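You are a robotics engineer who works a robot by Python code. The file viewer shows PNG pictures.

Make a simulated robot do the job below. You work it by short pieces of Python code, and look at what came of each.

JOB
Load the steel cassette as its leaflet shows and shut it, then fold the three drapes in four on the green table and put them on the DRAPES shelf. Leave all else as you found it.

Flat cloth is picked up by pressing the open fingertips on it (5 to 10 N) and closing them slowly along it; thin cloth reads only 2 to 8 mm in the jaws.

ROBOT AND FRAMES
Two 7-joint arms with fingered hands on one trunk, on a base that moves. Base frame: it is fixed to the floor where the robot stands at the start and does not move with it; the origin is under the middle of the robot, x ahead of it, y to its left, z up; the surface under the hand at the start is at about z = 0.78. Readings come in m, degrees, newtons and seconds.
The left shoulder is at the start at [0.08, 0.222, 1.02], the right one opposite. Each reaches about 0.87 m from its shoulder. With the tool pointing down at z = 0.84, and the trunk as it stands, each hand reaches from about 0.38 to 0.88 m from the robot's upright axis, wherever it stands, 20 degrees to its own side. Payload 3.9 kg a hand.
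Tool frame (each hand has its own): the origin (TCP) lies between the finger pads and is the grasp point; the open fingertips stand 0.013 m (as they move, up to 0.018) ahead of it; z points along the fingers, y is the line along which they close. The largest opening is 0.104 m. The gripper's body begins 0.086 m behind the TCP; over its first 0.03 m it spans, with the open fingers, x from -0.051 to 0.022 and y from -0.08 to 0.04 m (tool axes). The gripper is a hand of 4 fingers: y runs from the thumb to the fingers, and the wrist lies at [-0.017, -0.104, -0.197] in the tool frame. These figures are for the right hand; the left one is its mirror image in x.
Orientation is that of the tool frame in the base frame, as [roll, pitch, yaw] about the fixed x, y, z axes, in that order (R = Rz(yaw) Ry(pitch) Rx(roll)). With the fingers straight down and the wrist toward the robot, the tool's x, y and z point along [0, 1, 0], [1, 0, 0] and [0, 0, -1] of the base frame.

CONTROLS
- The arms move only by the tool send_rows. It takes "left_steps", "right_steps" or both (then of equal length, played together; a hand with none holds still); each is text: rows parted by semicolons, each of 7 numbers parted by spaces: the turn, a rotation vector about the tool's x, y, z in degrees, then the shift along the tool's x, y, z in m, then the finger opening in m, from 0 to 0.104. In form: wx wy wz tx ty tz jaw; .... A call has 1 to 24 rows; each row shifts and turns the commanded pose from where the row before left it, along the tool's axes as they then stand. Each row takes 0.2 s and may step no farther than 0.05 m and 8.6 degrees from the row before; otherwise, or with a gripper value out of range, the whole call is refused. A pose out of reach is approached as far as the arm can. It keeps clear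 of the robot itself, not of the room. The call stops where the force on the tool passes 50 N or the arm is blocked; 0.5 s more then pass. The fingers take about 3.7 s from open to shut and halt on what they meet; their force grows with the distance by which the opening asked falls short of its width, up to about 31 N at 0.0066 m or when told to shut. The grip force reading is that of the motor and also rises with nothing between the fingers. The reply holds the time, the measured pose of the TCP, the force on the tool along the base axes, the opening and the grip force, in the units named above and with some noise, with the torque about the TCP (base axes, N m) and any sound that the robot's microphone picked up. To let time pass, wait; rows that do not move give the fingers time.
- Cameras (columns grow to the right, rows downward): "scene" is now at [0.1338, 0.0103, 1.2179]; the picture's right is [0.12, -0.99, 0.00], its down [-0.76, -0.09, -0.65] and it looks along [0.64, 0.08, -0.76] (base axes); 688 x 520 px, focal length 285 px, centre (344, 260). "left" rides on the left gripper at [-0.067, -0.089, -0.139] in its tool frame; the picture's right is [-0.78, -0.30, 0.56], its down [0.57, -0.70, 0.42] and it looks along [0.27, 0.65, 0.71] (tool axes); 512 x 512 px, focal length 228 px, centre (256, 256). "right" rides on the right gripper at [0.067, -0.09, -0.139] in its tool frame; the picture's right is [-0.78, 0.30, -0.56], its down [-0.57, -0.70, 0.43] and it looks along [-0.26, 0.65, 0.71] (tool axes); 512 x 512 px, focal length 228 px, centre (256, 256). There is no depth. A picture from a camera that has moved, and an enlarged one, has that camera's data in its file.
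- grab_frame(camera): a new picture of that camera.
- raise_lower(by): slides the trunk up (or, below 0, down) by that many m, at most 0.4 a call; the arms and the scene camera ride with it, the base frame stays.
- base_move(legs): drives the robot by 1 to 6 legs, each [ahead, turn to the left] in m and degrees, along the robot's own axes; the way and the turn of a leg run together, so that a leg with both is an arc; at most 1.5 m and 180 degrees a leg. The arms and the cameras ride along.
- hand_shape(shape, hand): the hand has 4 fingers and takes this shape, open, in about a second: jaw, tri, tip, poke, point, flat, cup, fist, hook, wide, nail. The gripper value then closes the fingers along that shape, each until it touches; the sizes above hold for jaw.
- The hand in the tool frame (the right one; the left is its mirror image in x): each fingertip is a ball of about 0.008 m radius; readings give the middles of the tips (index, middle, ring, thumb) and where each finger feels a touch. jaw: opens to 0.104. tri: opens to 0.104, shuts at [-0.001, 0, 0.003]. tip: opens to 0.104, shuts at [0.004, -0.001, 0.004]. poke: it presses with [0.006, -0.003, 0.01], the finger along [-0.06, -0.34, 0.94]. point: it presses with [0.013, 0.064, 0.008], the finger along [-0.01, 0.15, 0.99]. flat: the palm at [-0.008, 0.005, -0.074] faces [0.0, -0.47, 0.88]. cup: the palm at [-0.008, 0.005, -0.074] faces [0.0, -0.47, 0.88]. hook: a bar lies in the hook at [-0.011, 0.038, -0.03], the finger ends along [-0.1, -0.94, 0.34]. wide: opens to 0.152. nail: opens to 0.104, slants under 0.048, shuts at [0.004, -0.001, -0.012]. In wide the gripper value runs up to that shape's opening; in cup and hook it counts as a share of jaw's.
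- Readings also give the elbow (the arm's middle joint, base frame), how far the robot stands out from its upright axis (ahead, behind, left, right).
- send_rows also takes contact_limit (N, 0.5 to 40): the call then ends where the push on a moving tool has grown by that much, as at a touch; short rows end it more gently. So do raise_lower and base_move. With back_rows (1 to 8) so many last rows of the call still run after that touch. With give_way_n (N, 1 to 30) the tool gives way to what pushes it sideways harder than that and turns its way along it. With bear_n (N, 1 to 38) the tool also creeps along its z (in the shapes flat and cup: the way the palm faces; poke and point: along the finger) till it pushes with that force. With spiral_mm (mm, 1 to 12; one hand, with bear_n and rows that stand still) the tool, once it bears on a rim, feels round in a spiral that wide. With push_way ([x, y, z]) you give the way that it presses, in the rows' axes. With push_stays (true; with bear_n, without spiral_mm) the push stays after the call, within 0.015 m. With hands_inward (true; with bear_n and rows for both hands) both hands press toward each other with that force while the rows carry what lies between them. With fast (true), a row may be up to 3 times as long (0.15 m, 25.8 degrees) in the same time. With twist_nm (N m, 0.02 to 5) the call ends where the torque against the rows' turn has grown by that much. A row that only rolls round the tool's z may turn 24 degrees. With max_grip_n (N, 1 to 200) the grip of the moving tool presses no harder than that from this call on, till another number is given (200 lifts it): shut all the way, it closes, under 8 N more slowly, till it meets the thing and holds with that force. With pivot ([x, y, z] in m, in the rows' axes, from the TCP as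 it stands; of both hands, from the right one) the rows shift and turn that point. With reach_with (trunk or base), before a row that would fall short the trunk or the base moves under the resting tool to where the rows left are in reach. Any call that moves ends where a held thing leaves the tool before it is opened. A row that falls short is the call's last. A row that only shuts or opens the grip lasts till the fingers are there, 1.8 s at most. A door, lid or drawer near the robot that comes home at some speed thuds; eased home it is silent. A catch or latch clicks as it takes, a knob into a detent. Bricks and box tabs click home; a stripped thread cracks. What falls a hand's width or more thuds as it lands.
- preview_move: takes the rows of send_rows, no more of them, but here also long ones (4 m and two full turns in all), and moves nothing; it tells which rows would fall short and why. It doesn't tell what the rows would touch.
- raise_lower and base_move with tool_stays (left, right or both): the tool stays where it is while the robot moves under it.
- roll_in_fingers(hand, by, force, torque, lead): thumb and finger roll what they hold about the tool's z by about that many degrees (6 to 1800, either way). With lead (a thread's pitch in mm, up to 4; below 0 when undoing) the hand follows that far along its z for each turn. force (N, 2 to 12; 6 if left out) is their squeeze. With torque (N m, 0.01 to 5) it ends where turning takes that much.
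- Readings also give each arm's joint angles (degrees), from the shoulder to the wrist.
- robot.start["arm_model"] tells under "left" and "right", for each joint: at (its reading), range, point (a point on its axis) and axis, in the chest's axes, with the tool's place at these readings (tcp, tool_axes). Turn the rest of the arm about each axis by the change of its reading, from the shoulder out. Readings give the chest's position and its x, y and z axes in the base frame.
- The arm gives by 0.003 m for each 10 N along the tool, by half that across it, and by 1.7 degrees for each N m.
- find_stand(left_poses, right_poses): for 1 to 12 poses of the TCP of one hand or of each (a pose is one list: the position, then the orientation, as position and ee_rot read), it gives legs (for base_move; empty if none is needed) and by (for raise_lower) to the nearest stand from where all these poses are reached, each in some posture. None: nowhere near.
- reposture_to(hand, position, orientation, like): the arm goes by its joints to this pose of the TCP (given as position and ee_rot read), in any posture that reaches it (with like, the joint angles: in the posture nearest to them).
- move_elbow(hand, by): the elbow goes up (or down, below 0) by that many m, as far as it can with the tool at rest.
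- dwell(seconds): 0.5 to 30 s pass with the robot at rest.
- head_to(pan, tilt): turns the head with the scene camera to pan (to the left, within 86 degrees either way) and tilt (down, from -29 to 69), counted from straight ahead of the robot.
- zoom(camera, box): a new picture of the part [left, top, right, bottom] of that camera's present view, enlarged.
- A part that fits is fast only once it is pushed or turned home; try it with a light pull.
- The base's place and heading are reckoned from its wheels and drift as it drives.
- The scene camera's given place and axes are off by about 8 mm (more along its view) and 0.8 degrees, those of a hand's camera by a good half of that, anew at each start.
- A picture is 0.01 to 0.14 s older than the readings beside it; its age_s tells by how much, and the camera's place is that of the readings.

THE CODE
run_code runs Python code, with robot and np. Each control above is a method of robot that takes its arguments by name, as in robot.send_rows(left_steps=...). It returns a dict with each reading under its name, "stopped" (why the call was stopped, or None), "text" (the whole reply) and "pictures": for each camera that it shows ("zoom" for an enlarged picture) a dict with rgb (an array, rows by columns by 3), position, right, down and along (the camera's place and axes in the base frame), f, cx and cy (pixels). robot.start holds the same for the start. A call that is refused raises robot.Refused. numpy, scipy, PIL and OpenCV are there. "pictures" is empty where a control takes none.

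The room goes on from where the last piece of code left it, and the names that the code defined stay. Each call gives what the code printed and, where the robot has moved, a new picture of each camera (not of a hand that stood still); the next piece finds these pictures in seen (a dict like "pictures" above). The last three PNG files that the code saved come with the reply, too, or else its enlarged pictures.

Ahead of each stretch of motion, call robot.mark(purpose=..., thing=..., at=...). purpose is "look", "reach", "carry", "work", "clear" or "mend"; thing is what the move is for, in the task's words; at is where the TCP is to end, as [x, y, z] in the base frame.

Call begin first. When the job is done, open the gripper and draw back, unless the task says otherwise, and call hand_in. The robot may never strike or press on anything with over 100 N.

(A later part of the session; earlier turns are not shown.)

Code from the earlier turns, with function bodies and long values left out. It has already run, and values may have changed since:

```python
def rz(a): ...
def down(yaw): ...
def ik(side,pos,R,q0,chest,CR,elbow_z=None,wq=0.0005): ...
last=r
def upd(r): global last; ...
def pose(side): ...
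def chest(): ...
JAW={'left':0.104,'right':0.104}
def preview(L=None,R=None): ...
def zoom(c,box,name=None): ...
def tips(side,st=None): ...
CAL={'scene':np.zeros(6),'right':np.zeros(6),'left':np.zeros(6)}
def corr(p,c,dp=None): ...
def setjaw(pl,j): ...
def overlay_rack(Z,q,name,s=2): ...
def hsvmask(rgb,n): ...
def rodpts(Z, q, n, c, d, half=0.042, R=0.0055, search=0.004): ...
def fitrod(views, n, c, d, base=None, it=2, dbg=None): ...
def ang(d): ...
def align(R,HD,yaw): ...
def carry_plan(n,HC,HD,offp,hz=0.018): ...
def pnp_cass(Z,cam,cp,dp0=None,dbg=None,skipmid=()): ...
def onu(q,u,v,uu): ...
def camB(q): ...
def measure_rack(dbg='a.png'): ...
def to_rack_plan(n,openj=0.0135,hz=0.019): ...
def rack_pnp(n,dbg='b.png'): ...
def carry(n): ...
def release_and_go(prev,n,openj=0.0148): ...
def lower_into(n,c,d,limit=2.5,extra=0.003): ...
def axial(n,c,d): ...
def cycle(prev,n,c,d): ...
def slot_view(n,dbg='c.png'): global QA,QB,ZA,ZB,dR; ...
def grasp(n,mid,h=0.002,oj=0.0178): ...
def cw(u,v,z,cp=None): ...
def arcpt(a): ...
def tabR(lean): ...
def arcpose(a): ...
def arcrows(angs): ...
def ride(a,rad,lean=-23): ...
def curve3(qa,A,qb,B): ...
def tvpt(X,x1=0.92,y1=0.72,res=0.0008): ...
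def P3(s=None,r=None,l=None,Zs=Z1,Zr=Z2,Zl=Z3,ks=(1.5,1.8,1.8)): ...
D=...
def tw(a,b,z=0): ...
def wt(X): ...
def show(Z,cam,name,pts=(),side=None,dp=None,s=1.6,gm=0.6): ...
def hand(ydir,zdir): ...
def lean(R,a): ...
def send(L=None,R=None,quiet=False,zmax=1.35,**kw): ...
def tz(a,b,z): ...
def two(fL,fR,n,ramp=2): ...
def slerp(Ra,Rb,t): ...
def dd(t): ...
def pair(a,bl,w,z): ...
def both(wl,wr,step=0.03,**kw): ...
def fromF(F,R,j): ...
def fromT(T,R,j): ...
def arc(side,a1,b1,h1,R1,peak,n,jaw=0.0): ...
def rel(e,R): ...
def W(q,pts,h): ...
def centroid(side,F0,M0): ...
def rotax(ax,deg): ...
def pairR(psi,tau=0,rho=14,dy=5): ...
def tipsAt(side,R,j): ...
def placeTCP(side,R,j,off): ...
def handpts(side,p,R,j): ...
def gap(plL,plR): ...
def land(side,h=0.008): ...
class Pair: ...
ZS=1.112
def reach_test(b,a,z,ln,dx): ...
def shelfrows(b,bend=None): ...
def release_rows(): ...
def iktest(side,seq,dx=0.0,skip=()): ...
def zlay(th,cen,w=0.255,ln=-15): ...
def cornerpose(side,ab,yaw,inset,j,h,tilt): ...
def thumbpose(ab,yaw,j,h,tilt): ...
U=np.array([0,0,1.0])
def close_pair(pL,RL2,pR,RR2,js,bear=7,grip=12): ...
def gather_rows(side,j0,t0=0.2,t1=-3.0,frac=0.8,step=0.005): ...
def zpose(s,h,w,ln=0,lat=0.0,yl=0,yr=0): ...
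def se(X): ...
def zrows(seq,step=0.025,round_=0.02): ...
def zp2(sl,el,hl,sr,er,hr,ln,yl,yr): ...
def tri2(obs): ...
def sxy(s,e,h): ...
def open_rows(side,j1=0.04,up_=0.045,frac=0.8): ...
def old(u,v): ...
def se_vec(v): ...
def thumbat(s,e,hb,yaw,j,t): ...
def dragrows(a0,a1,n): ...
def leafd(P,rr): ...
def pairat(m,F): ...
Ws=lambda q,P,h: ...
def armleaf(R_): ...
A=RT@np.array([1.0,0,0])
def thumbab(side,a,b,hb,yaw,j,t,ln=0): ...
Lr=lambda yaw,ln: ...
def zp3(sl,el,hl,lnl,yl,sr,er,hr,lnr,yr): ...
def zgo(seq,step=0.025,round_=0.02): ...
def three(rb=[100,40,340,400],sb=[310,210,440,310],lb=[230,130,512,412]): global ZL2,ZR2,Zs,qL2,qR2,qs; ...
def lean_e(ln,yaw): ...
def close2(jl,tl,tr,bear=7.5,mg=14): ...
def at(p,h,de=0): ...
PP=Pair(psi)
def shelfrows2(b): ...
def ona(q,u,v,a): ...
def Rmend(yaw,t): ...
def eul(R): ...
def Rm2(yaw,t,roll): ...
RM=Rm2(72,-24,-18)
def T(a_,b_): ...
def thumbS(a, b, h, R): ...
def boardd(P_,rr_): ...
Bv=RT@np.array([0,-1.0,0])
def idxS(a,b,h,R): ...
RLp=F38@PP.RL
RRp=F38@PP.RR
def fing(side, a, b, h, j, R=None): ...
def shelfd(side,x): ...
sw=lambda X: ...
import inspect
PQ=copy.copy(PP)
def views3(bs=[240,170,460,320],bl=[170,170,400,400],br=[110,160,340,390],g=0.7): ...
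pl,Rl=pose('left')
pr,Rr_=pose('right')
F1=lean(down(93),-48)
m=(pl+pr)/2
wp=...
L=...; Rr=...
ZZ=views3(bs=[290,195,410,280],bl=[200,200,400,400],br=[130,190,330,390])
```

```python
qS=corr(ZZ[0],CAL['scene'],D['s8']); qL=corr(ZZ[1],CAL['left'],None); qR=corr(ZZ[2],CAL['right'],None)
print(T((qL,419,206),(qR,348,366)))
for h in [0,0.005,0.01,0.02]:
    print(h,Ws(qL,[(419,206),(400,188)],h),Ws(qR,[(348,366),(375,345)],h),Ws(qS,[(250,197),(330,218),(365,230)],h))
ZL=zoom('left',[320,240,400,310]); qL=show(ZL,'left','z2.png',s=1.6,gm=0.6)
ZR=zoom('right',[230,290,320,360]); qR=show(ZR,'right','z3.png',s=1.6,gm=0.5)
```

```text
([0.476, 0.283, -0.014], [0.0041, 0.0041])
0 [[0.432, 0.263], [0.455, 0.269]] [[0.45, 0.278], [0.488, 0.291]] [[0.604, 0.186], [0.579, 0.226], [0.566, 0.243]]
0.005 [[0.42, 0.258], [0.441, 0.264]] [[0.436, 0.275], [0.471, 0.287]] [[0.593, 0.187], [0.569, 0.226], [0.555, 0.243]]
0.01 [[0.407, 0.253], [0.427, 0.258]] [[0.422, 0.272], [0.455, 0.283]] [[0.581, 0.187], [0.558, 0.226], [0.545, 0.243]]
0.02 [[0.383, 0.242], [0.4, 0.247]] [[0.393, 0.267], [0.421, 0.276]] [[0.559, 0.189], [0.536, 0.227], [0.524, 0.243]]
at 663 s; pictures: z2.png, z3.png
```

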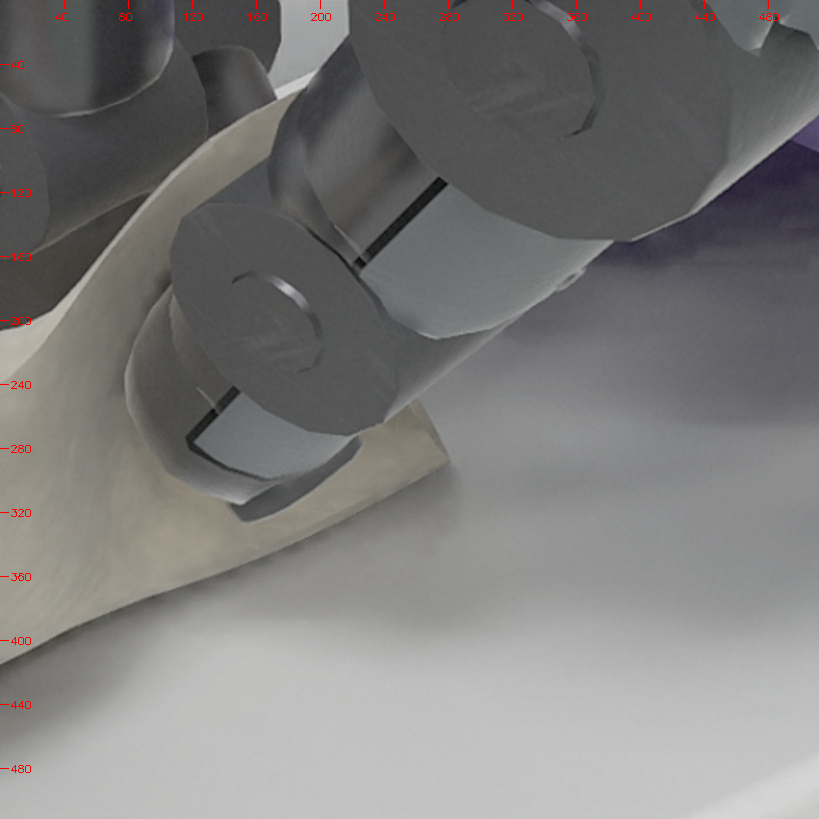

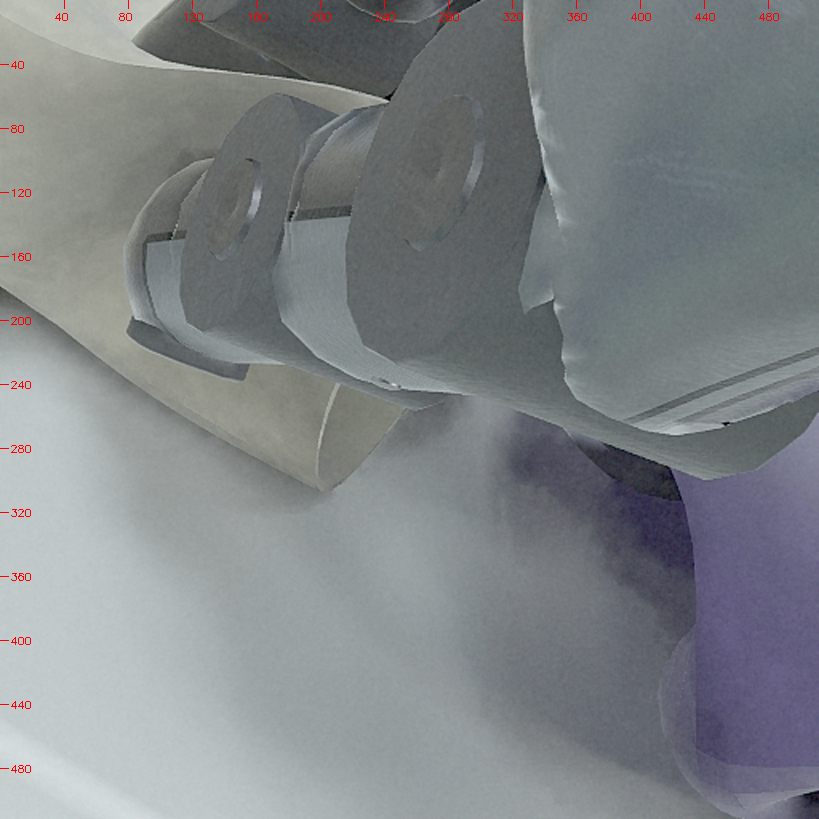

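```python
m,F=PQ.now() if False else ((pose('left')[0]+pose('right')[0])/2, lean(down(93),-38))
seq=[(-0.005,0.0,0),(-0.011,0.0,0),(-0.015,0.003,0.018),(-0.020,0.007,0.027),(-0.028,0.011,0.034),(-0.042,0.015,0.038),(-0.064,0.021,0.04),(-0.087,0.028,0.04),(-0.103,0.033,0.04),(-0.11,0.035,0.04)]
sp=[0,0,0,0,0,0,0.008,0.025,0.045,0.055]
L=[(m+A*da+U*(dz+0.004*min(1,(i+1)/2))+F@PQ.oL-Bv*s,F@PQ.RL,j) for i,((da,dz,j),s) in enumerate(zip(seq,sp))]
Rr=[(m+A*(da-0.004*min(1,(i+1)/2))+U*dz+F@PQ.oR+Bv*s,F@PQ.RR,j) for i,((da,dz,j),s) in enumerate(zip(seq,sp))]
print([sw(p) for p,_,_ in L]); print([sw(p) for p,_,_ in Rr])
robot.mark(purpose='clear',thing='beige drape',at=list(map(float,L[-1][0])))
r=send(L=L,R=Rr,max_grip_n=13)
ZZ=views3(bs=[290,205,410,285],bl=[200,200,480,440],br=[40,170,320,420])
```

```text
[[0.417, 0.175, 0.032], [0.411, 0.175, 0.034], [0.407, 0.175, 0.037], [0.402, 0.175, 0.041], [0.394, 0.175, 0.045], [0.38, 0.175, 0.049], [0.358, 0.167, 0.055], [0.335, 0.15, 0.062], [0.319, 0.13, 0.067], [0.312, 0.12, 0.069]]
[[0.415, 0.255, 0.036], [0.407, 0.255, 0.036], [0.403, 0.255, 0.039], [0.398, 0.255, 0.043], [0.39, 0.255, 0.047], [0.376, 0.255, 0.051], [0.354, 0.263, 0.057], [0.331, 0.28, 0.064], [0.315, 0.3, 0.069], [0.308, 0.31, 0.071]]
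t=665.4 stop=None
 left p=[0.5666, 0.5063, 1.1807] rot=[134.6, 11.8, 76.8] F=[-0.7, 0.3, 0.5] M=[0.07, 0.0, 0.01] open=0.0392 grip=0.0 q=[22.7, 21.6, -16.4, 130.6, 6.9, -62.4, 35.0] elbow=[0.1658, 0.6911, 0.9749]
 right p=[0.5716, 0.3156, 1.1829] rot=[134.8, -7.4, 108.0] F=[0.4, 1.2, -0.5] M=[0.01, -0.03, -0.16] open=0.0389 grip=0.0 q=[28.7, 40.2, -27.4, 131.6, 2.8, -61.9, 54.4] elbow=[0.2249, -0.002, 1.03]
  | left joints allow a turn about the tool's z of: [240.0, -70.0]
  | right joints allow a turn about the tool's z of: [90.0, -60.0]
at 665 s; pictures: scene, right, left, z1.png, z2.png, z3.png
```

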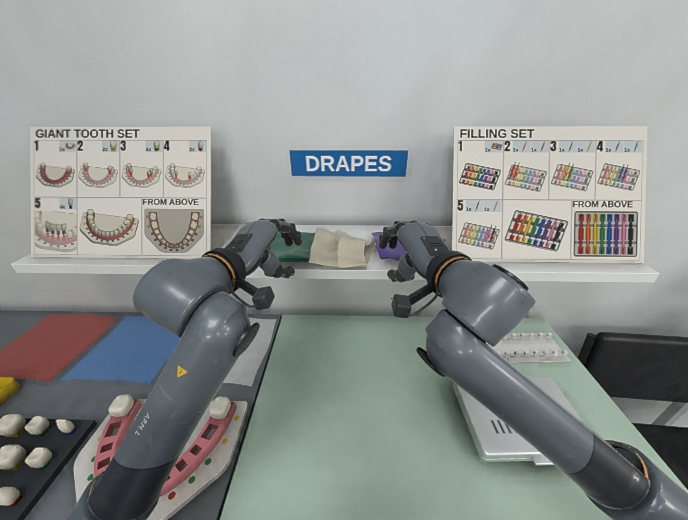

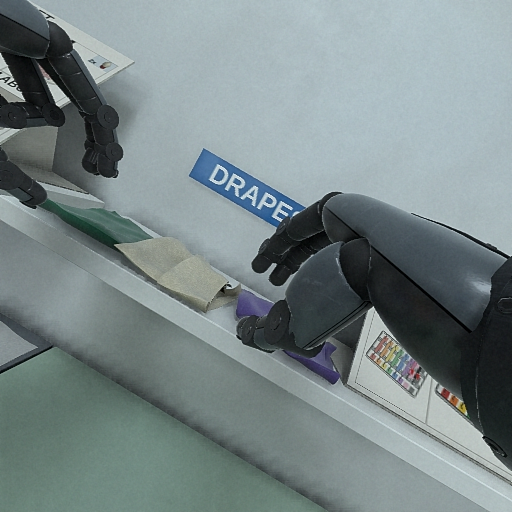

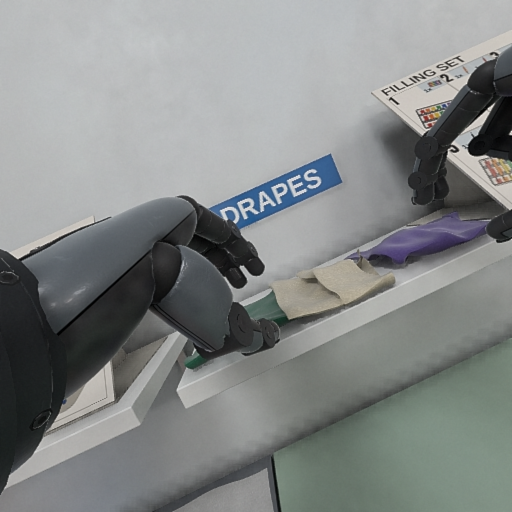

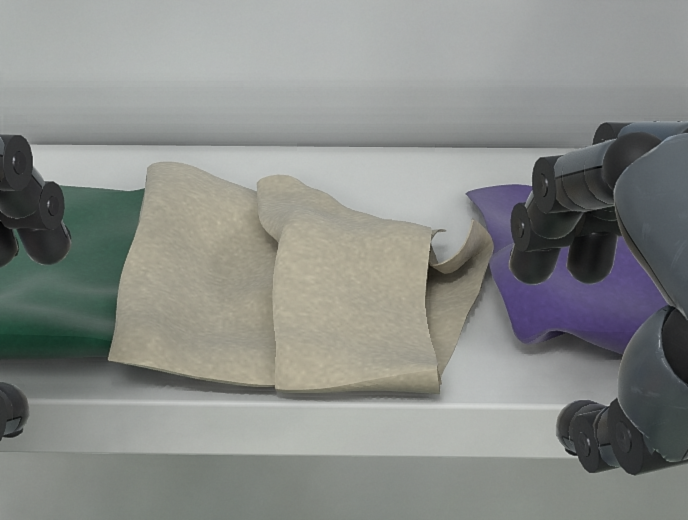

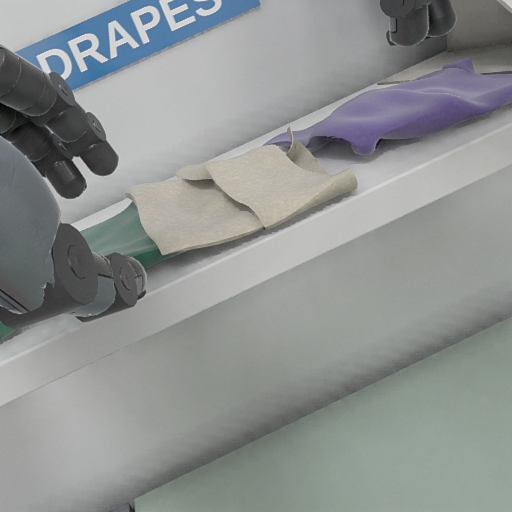

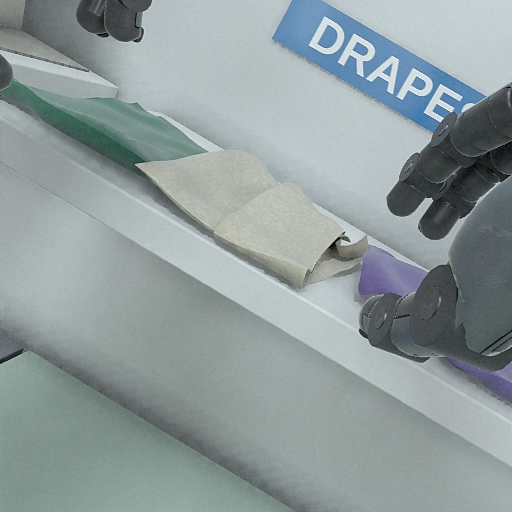

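```python
ZS_=zoom('scene',[345,228,385,258]); qS=show(ZS_,'scene','z1.png',dp=D['s8'],s=1.5,gm=0.8)
ZL=zoom('left',[335,240,405,300]); qL=show(ZL,'left','z2.png',s=1.6,gm=0.7)
ZR=zoom('right',[195,265,255,320]); qR=show(ZR,'right','z3.png',s=1.6,gm=0.7)
q0=corr(ZZ[0],CAL['scene'],D['s8'])
print('near left',Ws(q0,[(108,361)],0.014),'near right',Ws(q0,[(439,394)],0.001),Ws(q0,[(277,392)],0.002),'far left',Ws(q0,[(148,165)],0.03))
```

```text
near left [[0.382, 0.143]] near right [[0.381, 0.27]] [[0.38, 0.208]] far left [[0.526, 0.144]]
at 665 s; pictures: z1.png, z2.png, z3.png
```

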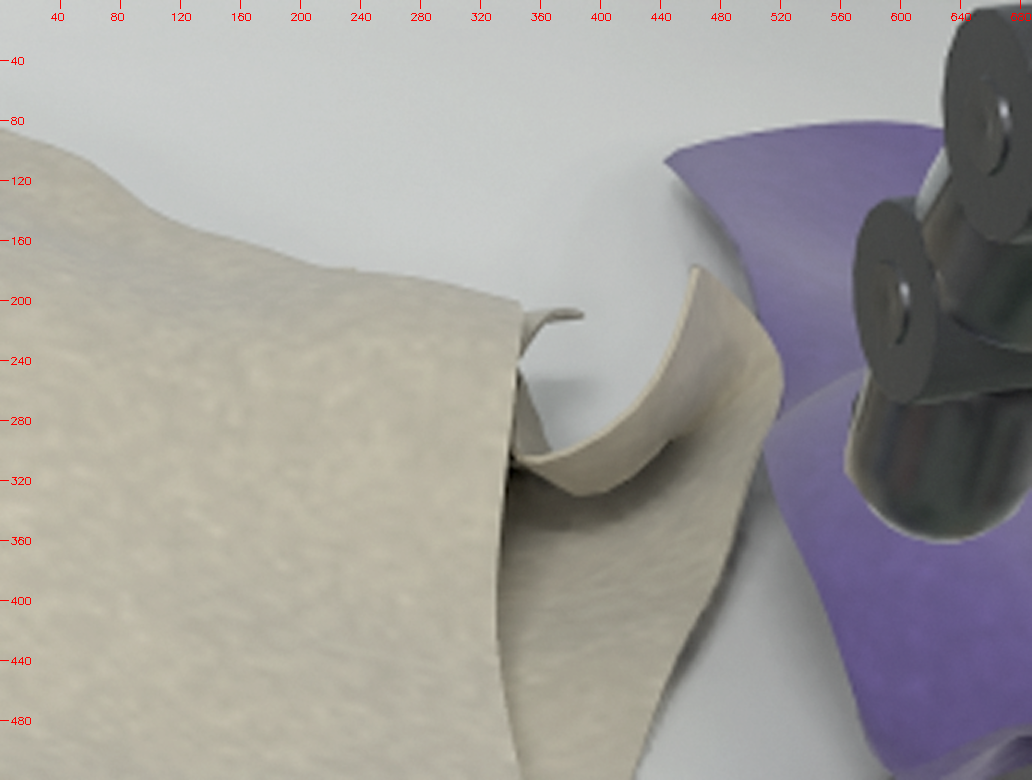

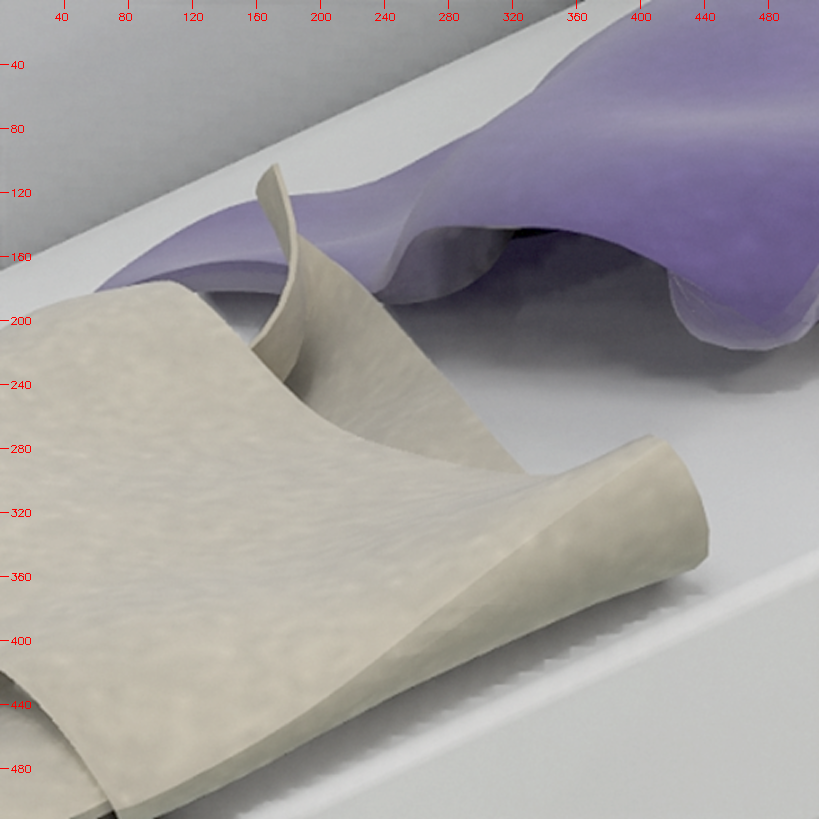

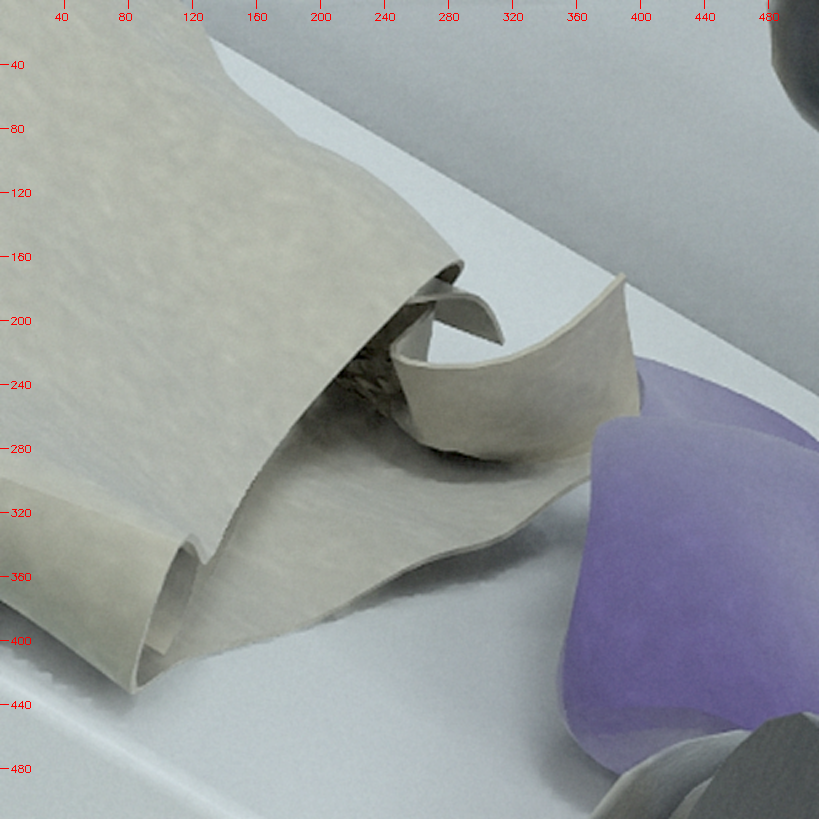

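```python
print('top',T((qS,347,201),(qR,289,165)))
print('2nd',T((qS,388,209),(qR,314,214)))
print('low',T((qS,464,177),(qR,388,171)),T((qL,172,103),(qR,388,171)),T((qS,464,177),(qL,172,103)))
print('curl top',T((qS,340,305),(qR,246,218)))
print('curl base',T((qS,392,328),(qR,280,280)), T((qS,520,250),(qR,400,255)))
print('near right',T((q0,439,394),(qR,84,432)))
print('purple corner',T((qS,443,107),(qL,60,182)))
for h in [0,0.01,0.02,0.03]:
    print(h,Ws(qS,[(347,201),(388,209),(464,177),(520,250),(392,328)],h))
```

```text
top ([0.48, 0.272, 0.023], [0.0013, 0.0013])
2nd ([0.497, 0.279, 0.013], [0.0014, 0.0014])
low ([0.464, 0.288, 0.035], [0.0012, 0.0012]) ([0.477, 0.289, 0.029], [0.0035, 0.0035]) ([0.479, 0.289, 0.026], [0.0012, 0.0012])
curl top ([0.461, 0.27, 0.016], [0.0019, 0.0019])
curl base ([0.473, 0.28, 0.006], [0.0025, 0.0025]) ([0.462, 0.297, 0.024], [0.0014, 0.0014])
near right ([0.384, 0.271, 0.001], [0.0018, 0.0018])
purple corner ([0.563, 0.292, -0.002], [0.0012, 0.0012])
0 [[0.525, 0.273], [0.522, 0.28], [0.534, 0.293], [0.508, 0.3], [0.481, 0.278]]
0.01 [[0.505, 0.272], [0.502, 0.278], [0.514, 0.291], [0.488, 0.298], [0.462, 0.277]]
0.02 [[0.485, 0.271], [0.482, 0.277], [0.494, 0.289], [0.469, 0.296], [0.443, 0.275]]
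0.03 [[0.465, 0.269], [0.462, 0.275], [0.473, 0.288], [0.449, 0.294], [0.425, 0.274]]
at 665 s; pictures: none, as the robot has not moved
```

```python
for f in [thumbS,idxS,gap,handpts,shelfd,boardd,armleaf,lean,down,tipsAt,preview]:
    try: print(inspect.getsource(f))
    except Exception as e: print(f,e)
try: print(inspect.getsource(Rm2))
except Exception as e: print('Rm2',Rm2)
print(RM)
def axes(R): return [(round(float(R[:,i]@A),2),round(float(R[:,i]@Bv),2),round(float(R[2,i]),2)) for i in range(3)]
print('RM',axes(RM),'RLp',axes(RLp),'RRp',axes(RRp))
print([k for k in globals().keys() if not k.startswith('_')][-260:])
```

```text
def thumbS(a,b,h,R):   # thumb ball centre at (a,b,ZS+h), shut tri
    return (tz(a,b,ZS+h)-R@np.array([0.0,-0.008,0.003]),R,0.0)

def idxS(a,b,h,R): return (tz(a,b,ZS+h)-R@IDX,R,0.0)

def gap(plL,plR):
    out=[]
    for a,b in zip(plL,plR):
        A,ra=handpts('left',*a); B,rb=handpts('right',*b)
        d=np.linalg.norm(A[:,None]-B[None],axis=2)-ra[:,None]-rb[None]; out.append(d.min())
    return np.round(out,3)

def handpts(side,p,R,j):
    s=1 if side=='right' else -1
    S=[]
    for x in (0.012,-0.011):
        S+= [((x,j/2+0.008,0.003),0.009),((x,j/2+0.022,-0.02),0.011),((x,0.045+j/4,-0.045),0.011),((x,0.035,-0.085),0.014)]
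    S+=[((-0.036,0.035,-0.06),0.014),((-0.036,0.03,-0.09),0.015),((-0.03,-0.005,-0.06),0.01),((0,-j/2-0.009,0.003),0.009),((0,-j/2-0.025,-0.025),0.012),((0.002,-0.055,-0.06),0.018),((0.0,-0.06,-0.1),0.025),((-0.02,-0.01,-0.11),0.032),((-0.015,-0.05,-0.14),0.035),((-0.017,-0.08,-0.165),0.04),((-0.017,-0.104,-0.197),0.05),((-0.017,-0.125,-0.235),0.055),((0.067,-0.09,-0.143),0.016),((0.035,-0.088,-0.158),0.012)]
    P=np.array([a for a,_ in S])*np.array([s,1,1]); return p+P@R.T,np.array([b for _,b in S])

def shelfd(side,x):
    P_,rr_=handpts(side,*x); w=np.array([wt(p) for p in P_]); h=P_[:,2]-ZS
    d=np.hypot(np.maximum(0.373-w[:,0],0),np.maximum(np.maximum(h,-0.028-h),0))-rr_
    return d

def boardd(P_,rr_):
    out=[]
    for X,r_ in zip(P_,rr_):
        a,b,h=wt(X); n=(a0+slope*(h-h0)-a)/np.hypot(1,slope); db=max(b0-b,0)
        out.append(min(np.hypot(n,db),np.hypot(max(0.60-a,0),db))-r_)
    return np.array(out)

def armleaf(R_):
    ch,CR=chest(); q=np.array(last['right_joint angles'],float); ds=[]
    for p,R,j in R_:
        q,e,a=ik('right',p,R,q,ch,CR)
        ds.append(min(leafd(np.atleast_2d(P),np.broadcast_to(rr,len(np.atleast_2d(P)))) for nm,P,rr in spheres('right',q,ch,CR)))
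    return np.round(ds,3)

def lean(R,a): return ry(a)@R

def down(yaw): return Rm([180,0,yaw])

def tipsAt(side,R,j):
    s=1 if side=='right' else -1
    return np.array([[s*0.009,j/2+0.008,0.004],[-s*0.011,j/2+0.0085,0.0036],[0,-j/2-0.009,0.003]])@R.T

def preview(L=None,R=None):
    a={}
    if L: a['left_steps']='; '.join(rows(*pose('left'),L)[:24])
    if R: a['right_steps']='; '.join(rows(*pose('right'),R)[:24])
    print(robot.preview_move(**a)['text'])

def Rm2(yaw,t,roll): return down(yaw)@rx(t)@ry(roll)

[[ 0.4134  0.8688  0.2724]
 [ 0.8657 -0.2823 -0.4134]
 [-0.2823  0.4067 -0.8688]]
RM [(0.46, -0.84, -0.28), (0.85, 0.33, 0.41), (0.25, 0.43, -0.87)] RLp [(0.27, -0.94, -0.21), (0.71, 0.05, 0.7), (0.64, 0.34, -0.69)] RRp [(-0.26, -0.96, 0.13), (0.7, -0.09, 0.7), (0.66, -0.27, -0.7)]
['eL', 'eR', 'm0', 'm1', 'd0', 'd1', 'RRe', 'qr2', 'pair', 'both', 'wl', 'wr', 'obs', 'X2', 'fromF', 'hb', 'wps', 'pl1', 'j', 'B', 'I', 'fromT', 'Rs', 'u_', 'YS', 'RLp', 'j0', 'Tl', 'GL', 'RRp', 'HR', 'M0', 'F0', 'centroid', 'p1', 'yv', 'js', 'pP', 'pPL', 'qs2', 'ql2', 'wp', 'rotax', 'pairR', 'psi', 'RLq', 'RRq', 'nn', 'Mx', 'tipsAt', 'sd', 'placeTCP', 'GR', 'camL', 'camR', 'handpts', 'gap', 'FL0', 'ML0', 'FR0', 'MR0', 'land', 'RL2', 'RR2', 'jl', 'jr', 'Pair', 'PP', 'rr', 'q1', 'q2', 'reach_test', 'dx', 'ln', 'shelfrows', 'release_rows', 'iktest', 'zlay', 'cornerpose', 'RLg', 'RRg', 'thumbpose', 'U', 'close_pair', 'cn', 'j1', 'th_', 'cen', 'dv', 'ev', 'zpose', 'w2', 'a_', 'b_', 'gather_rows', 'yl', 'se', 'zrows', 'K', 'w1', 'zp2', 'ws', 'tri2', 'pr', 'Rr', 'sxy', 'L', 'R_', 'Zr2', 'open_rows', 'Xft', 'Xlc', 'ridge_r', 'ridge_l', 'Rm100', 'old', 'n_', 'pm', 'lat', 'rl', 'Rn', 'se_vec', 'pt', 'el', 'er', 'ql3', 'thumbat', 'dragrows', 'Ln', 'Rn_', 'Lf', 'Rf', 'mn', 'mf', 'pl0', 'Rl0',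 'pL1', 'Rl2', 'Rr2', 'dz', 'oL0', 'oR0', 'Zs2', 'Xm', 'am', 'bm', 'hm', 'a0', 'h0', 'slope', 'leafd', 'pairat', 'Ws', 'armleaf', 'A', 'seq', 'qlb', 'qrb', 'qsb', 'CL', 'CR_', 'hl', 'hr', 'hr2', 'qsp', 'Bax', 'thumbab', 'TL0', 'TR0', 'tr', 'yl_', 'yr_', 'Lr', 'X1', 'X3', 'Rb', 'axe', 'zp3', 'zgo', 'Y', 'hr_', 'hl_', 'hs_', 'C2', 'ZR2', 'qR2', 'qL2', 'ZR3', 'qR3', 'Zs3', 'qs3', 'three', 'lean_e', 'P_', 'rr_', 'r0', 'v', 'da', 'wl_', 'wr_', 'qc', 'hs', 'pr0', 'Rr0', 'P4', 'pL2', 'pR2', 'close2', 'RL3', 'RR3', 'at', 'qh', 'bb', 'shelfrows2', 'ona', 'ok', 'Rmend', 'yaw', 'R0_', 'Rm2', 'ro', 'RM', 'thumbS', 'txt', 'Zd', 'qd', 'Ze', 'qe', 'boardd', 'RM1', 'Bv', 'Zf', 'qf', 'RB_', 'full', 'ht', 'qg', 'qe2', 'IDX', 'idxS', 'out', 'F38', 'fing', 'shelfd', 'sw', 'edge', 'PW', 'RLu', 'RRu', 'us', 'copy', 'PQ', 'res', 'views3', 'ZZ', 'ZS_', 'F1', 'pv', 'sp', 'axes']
at 665 s; pictures: none, as the robot has not moved
```

```python
def avgzoom(c,box,n=4):
    Zs=[zoom(c,box) for _ in range(n)]
    Z=dict(Zs[0]); Z['rgb']=np.mean([z['rgb'].astype(float) for z in Zs],0).astype(np.uint8); return Z
def enh(im,lo=40,hi=215):
    return np.clip((im.astype(float)-lo)/(hi-lo)*255,0,255).astype(np.uint8)
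ZS_=avgzoom('scene',[304,222,384,274]); ZS_['rgb']=enh(ZS_['rgb'],70,215); qS=show(ZS_,'scene','z1.png',dp=D['s8'],s=1.6,gm=1.0)
ZL=avgzoom('left',[265,235,405,335]); ZL['rgb']=enh(ZL['rgb'],50,190); qL=show(ZL,'left','z2.png',s=1.8,gm=1.0)
ZR=avgzoom('right',[108,220,248,320]); ZR['rgb']=enh(ZR['rgb'],30,190); qR=show(ZR,'right','z3.png',s=1.8,gm=1.0)
```

```text
at 665 s; pictures: z1.png, z2.png, z3.png
```

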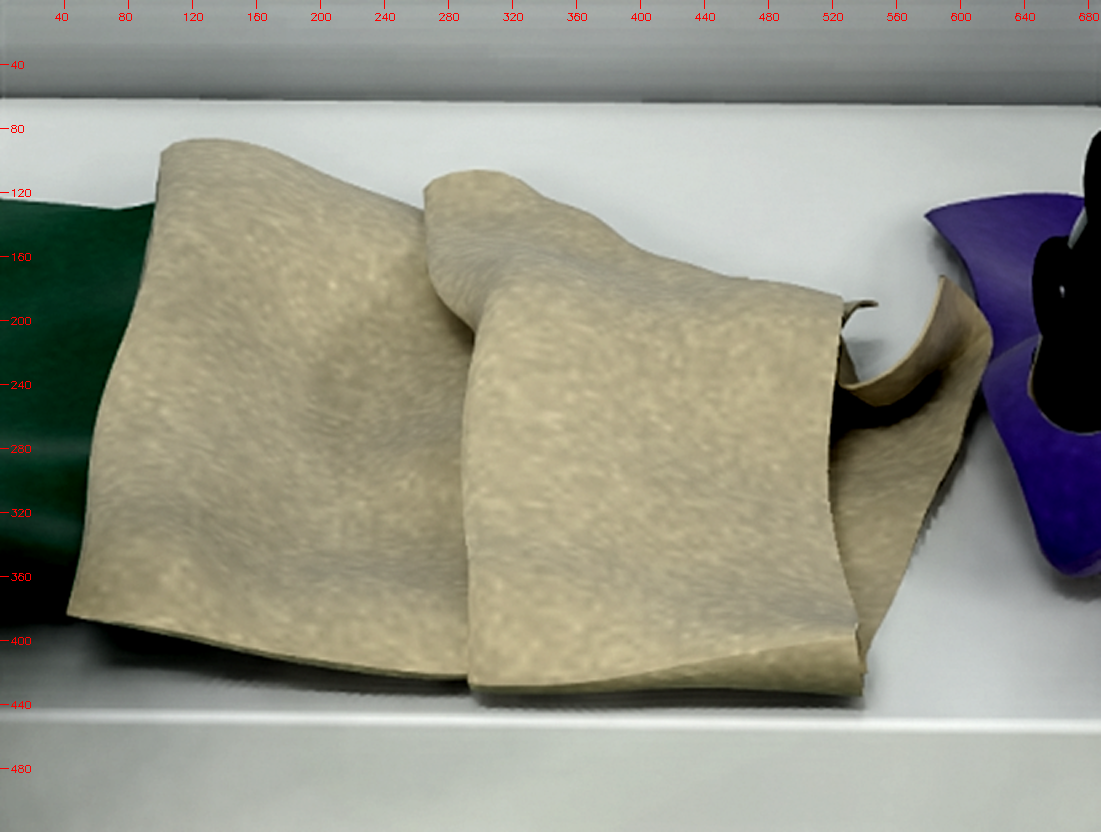

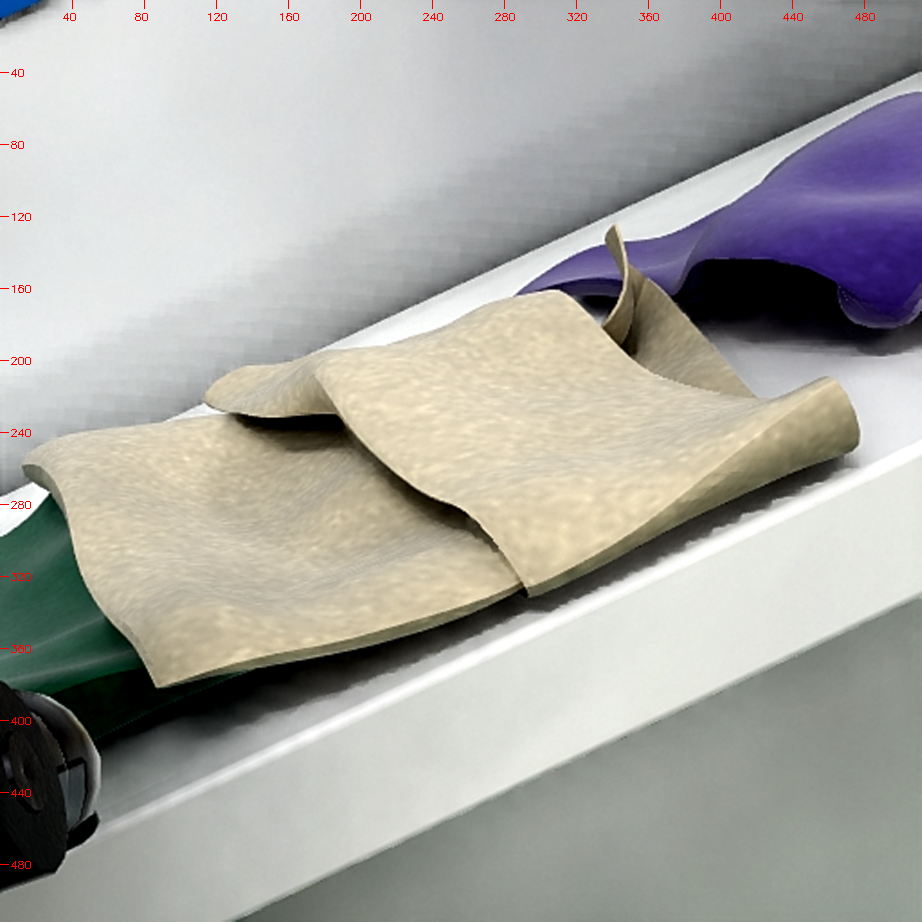

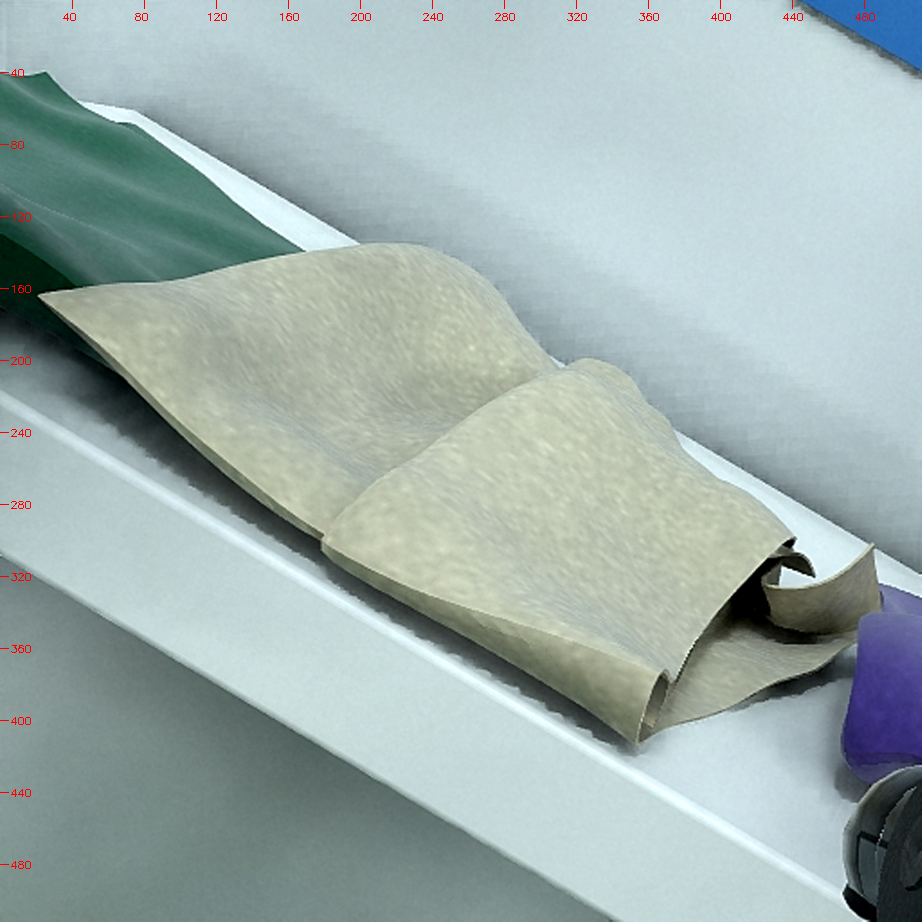

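```python
PK=np.array([0.006,-0.003,0.01])
def pokeS(a,b,h,R): return (tz(a,b,ZS+h)-R@PK,R,0.0)
pinL=fing('left',0.394,0.212,0.006,0.075)
for th in [-38,-30,-24]:
  for dy in [0,10,20]:
    R=rz(dy)@lean(down(93),th)@PP.RR
    ps=[pokeS(0.445,0.283,0.04,R),pokeS(0.445,0.283,0.006,R),pokeS(0.49,0.285,0.006,R),pokeS(0.54,0.288,0.006,R)]
    fd=R@np.array([-0.06,-0.34,0.94])
    ch,CR=chest(); q=np.array(last['right_joint angles'],float); es=[]
    for p,R_,j in ps:
        q,e,a=ik('right',p,R_,q,ch,CR); es.append(round(float(e),3))
    print(th,dy,'finger',(round(fd@A,2),round(fd@Bv,2),round(fd[2],2)),'gap',gap([pinL]*4,ps),'leaf',armleaf(ps).min(),'shelf',np.round(shelfd('right',ps[-1])[12:],3).min(),np.round(shelfd('right',ps[-1])[12:16],3),es,q.round(0))
print(robot.start['arm_model']['right'] if False else [ (j['range']) for j in robot.start['arm_model']['right']['joints']] if 'joints' in robot.start['arm_model']['right'] else robot.start['arm_model']['right'].keys())
```

```text
-38 0 finger (np.float64(0.4), np.float64(-0.17), np.float64(-0.9)) gap [0.056 0.049 0.044 0.034] leaf 0.074 shelf -0.0 [ 0.002 -0.     0.017  0.05 ] [0.0, 0.0, 0.0, 0.0] [ 52.  26. -33.  74.   5. -31.  50.]
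-38 10 finger (np.float64(0.36), np.float64(-0.23), np.float64(-0.9)) gap [0.063 0.056 0.07  0.062] leaf 0.047 shelf -0.0 [ 0.002 -0.     0.017  0.05 ] [0.0, 0.0, 0.0, 0.0] [ 55.  32. -37.  73.  29. -23.  35.]
-38 20 finger (np.float64(0.32), np.float64(-0.29), np.float64(-0.9)) gap [0.063 0.055 0.085 0.09 ] leaf 0.017 shelf -0.0 [ 0.002 -0.     0.017  0.05 ] [0.0, 0.0, 0.0, 0.0] [ 61.  38. -41.  70.  69. -19.   2.]
-30 0 finger (np.float64(0.27), np.float64(-0.17), np.float64(-0.95)) gap [0.058 0.05  0.046 0.04 ] leaf 0.073 shelf 0.007 [0.007 0.011 0.032 0.059] [0.0, 0.0, 0.0, 0.0] [ 56.  27. -34.  73.  18. -38.  45.]
-30 10 finger (np.float64(0.23), np.float64(-0.22), np.float64(-0.95)) gap [0.064 0.057 0.072 0.068] leaf 0.049 shelf 0.007 [0.007 0.011 0.032 0.059] [0.0, 0.0, 0.0, 0.0] [ 59.  31. -34.  71.  40. -33.  26.]
-30 20 finger (np.float64(0.19), np.float64(-0.25), np.float64(-0.95)) gap [0.064 0.056 0.086 0.095] leaf 0.021 shelf 0.007 [0.007 0.011 0.032 0.059] [0.0, 0.0, 0.0, 0.0] [ 61.  30. -28.  65.  64. -36.  -2.]
-24 0 finger (np.float64(0.17), np.float64(-0.18), np.float64(-0.97)) gap [0.059 0.051 0.053 0.05 ] leaf 0.072 shelf 0.011 [0.011 0.019 0.042 0.065] [0.0, 0.0, 0.0, 0.0] [ 60.  26. -33.  70.  26. -44.  40.]
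-24 10 finger (np.float64(0.13), np.float64(-0.2), np.float64(-0.97)) gap [0.065 0.058 0.074 0.074] leaf 0.05 shelf 0.011 [0.011 0.019 0.042 0.065] [0.0, 0.0, 0.0, 0.0] [ 62.  28. -31.  68.  44. -41.  22.]
-24 20 finger (np.float64(0.1), np.float64(-0.22), np.float64(-0.97)) gap [0.064 0.057 0.088 0.1  ] leaf 0.023 shelf 0.011 [0.011 0.019 0.042 0.065] [0.0, 0.0, 0.0, 0.0] [ 65.  26. -25.  60.  63. -44.  -3.]
dict_keys(['at', 'range', 'point', 'axis', 'slides', 'tcp', 'tool_axes'])
at 665 s; pictures: none, as the robot has not moved
```

```python
RK=rz(4)@lean(down(93),-24)@PP.RR
robot.mark(purpose='mend',thing='beige drape',at=list(map(float,pokeS(0.442,0.283,0.035,RK)[0])))
r=robot.hand_shape(shape='poke',hand='right'); upd(r)
print(r['right_fingertips'],r['right_opening'],JAW)
jr=float(r['right_opening'])
```

```text
[[0.005, -0.008, 0.0002], [-0.0109, -0.0028, -0.0437], [-0.0296, -0.0064, -0.0485], [0.018, 0.0021, -0.0342]] 0.0 {'left': 0.04, 'right': 0.04}
at 667 s; pictures: scene, right
```

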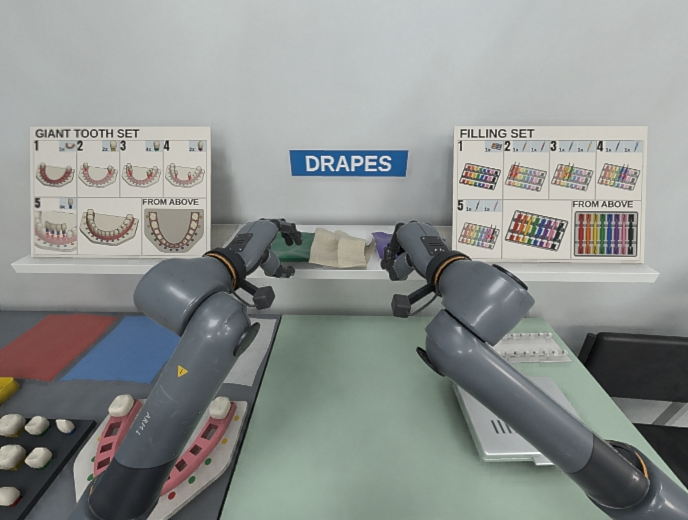

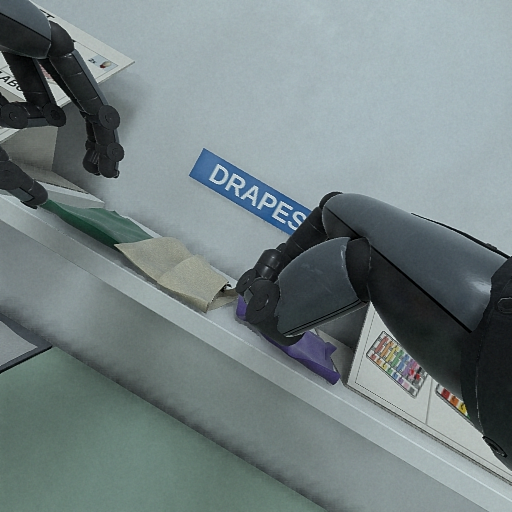

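```python
PKC=np.array([0.005,-0.008,0.0002])
def pokeS(a,b,h,R=None): 
    R=RK if R is None else R
    return (tz(a,b,ZS+h)-R@PKC,R,0.104)
JAW['right']=0.104
wl=[fing('left',0.365,0.16,0.065,0.06),fing('left',0.390,0.205,0.04,0.075),fing('left',0.394,0.212,0.02,0.075)]
wr=[pokeS(0.38,0.295,0.065,slerp(pose('right')[1],RK,0.6)),pokeS(0.428,0.284,0.05),pokeS(0.436,0.283,0.03)]
L,Rr=both(wl,wr,step=0.025)
print(len(L),gap(L,[(p,R,0) for p,R,j in Rr]).min(),min(shelfd('left',x).min() for x in L),min(shelfd('right',(p,R,0))[11:].min() for p,R,j in Rr))
print([round(float(j),3) for _,_,j in L])
print([np.round(shelfd('left',x).min(),3) for x in L])
```

```text
9 0.05 0.011063511080302022 0.01715335521511919
[0.042, 0.047, 0.053, 0.06, 0.065, 0.07, 0.075, 0.075, 0.075]
[np.float64(0.079), np.float64(0.073), np.float64(0.064), np.float64(0.056), np.float64(0.047), np.float64(0.038), np.float64(0.028), np.float64(0.017), np.float64(0.011)]
at 667 s; pictures: none, as the robot has not moved
```

```python
robot.mark(purpose='mend',thing='beige drape',at=list(map(float,Rr[-1][0])))
r=send(L=L,R=Rr)
for s in ['left','right']:
    print(s,[sw(X) for X in tips(s)])
ZZ=views3(bs=[300,200,420,290],bl=[220,170,420,370],br=[150,190,330,370])
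```

```text
t=669.3 stop=None
 left p=[0.6171, 0.4096, 1.1042] rot=[134.6, 12.3, 76.8] F=[-1.0, 0.4, 0.4] M=[0.08, -0.03, 0.02] open=0.0752 grip=0.1 q=[24.9, 13.0, -30.5, 111.7, -12.7, -49.4, 46.5] elbow=[0.1761, 0.643, 0.9668]
 right p=[0.7074, 0.3465, 1.1446] rot=[148.8, -11.2, 109.7] F=[0.4, 0.8, -0.6] M=[0.01, -0.02, -0.08] open=0.0 grip=0.0 q=[49.3, 34.5, -31.4, 97.9, 25.6, -55.7, 44.9] elbow=[0.3038, 0.05, 1.0859]
  | left joints allow a turn about the tool's z of: [70.0, -30.0]
  | right joints allow a turn about the tool's z of: [140.0, -120.0]
left [[0.389, 0.232, 0.023], [0.394, 0.212, 0.018], [0.325, 0.172, 0.018], [0.327, 0.217, -0.042]]
right [[0.442, 0.278, 0.031], [0.424, 0.311, 0.066], [0.423, 0.332, 0.067], [0.419, 0.291, 0.065]]
at 669 s; pictures: scene, right, left, z1.png, z2.png, z3.png
```

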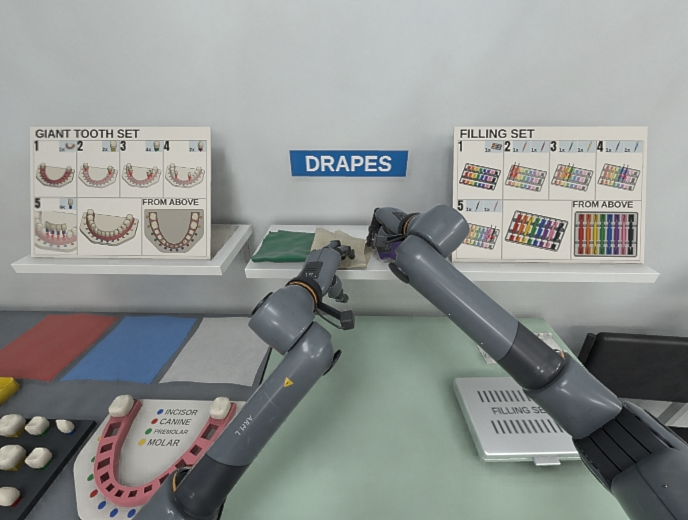

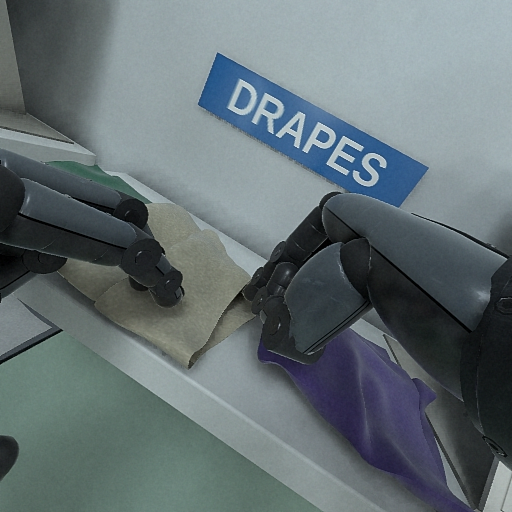

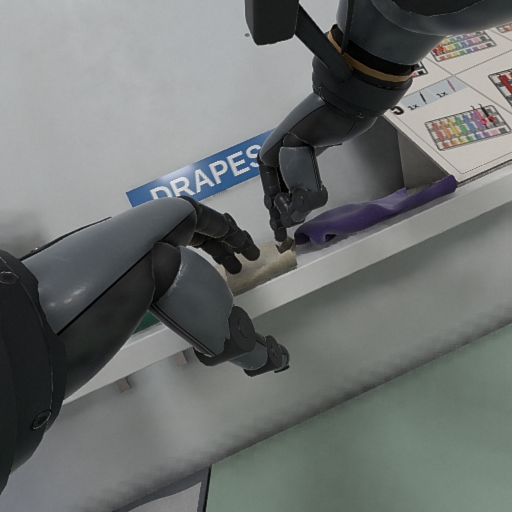

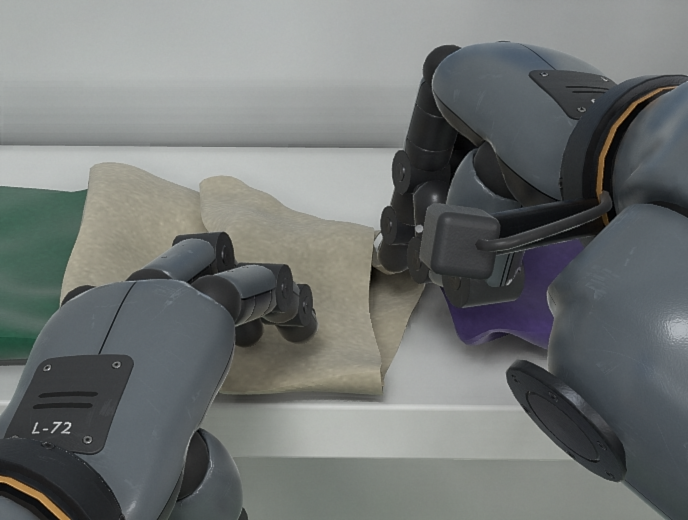

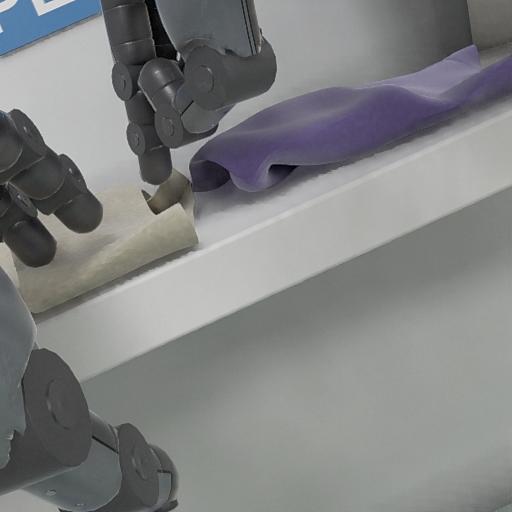

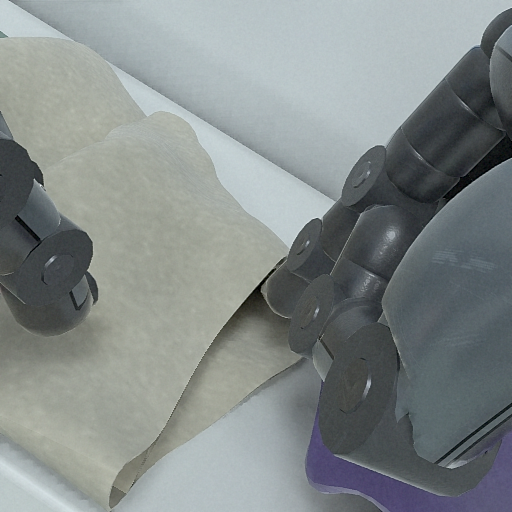

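```python
PKC=np.array(last['right_fingertips'][0]); print(PKC)
hs=[0.016,0.012,0.009,0.007,0.0055,0.004,0.003]
hr=[0.027,0.023,0.020,0.018,0.017,0.017,0.017]
L=[fing('left',0.394,0.212,h,0.075) for h in hs]
Rr=[pokeS(0.440,0.279,h) for h in hr]
robot.mark(purpose='mend',thing='beige drape',at=list(map(float,Rr[-1][0])))
r=send(L=L,R=Rr,contact_limit=3)
for s in ['left','right']:
    print(s,[sw(X) for X in tips(s)])
ZZ=views3(bs=[330,215,400,268],bl=[250,200,340,290],br=[180,250,300,370])
```

```text
[ 0.0076 -0.0009  0.0026]
t=671.1 stop=stopped in row 6 (left hand): the force on the tool changed by as much as was asked; the commanded pose now lies on the row's line, as far along as the tool got
 left p=[0.615, 0.409, 1.0931] rot=[134.4, 11.7, 77.3] F=[-0.8, 0.5, 2.8] M=[0.09, -0.08, 0.01] open=0.0758 grip=0.0 q=[23.3, 12.5, -31.1, 111.2, -15.0, -48.0, 46.9] elbow=[0.1688, 0.6399, 0.9621]
 right p=[0.7052, 0.3451, 1.1311] rot=[148.2, -11.5, 109.8] F=[0.4, 0.8, -0.5] M=[0.0, -0.01, -0.09] open=0.0 grip=0.0 q=[47.0, 34.2, -31.5, 98.5, 23.8, -53.8, 45.4] elbow=[0.2967, 0.048, 1.0759]
  | left joints allow a turn about the tool's z of: [70.0, -20.0]
  | right joints allow a turn about the tool's z of: [150.0, -120.0]
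  | stopped in row 6 (left hand): the force on the tool changed by as much as was asked; the commanded pose now lies on the row's line, as far along as the tool got
left [[0.387, 0.232, 0.012], [0.393, 0.213, 0.009], [0.322, 0.173, 0.007], [0.325, 0.218, -0.053]]
right [[0.441, 0.28, 0.018], [0.422, 0.312, 0.053], [0.42, 0.333, 0.053], [0.418, 0.294, 0.051]]
at 671 s; pictures: scene, right, left, z1.png, z2.png, z3.png
```

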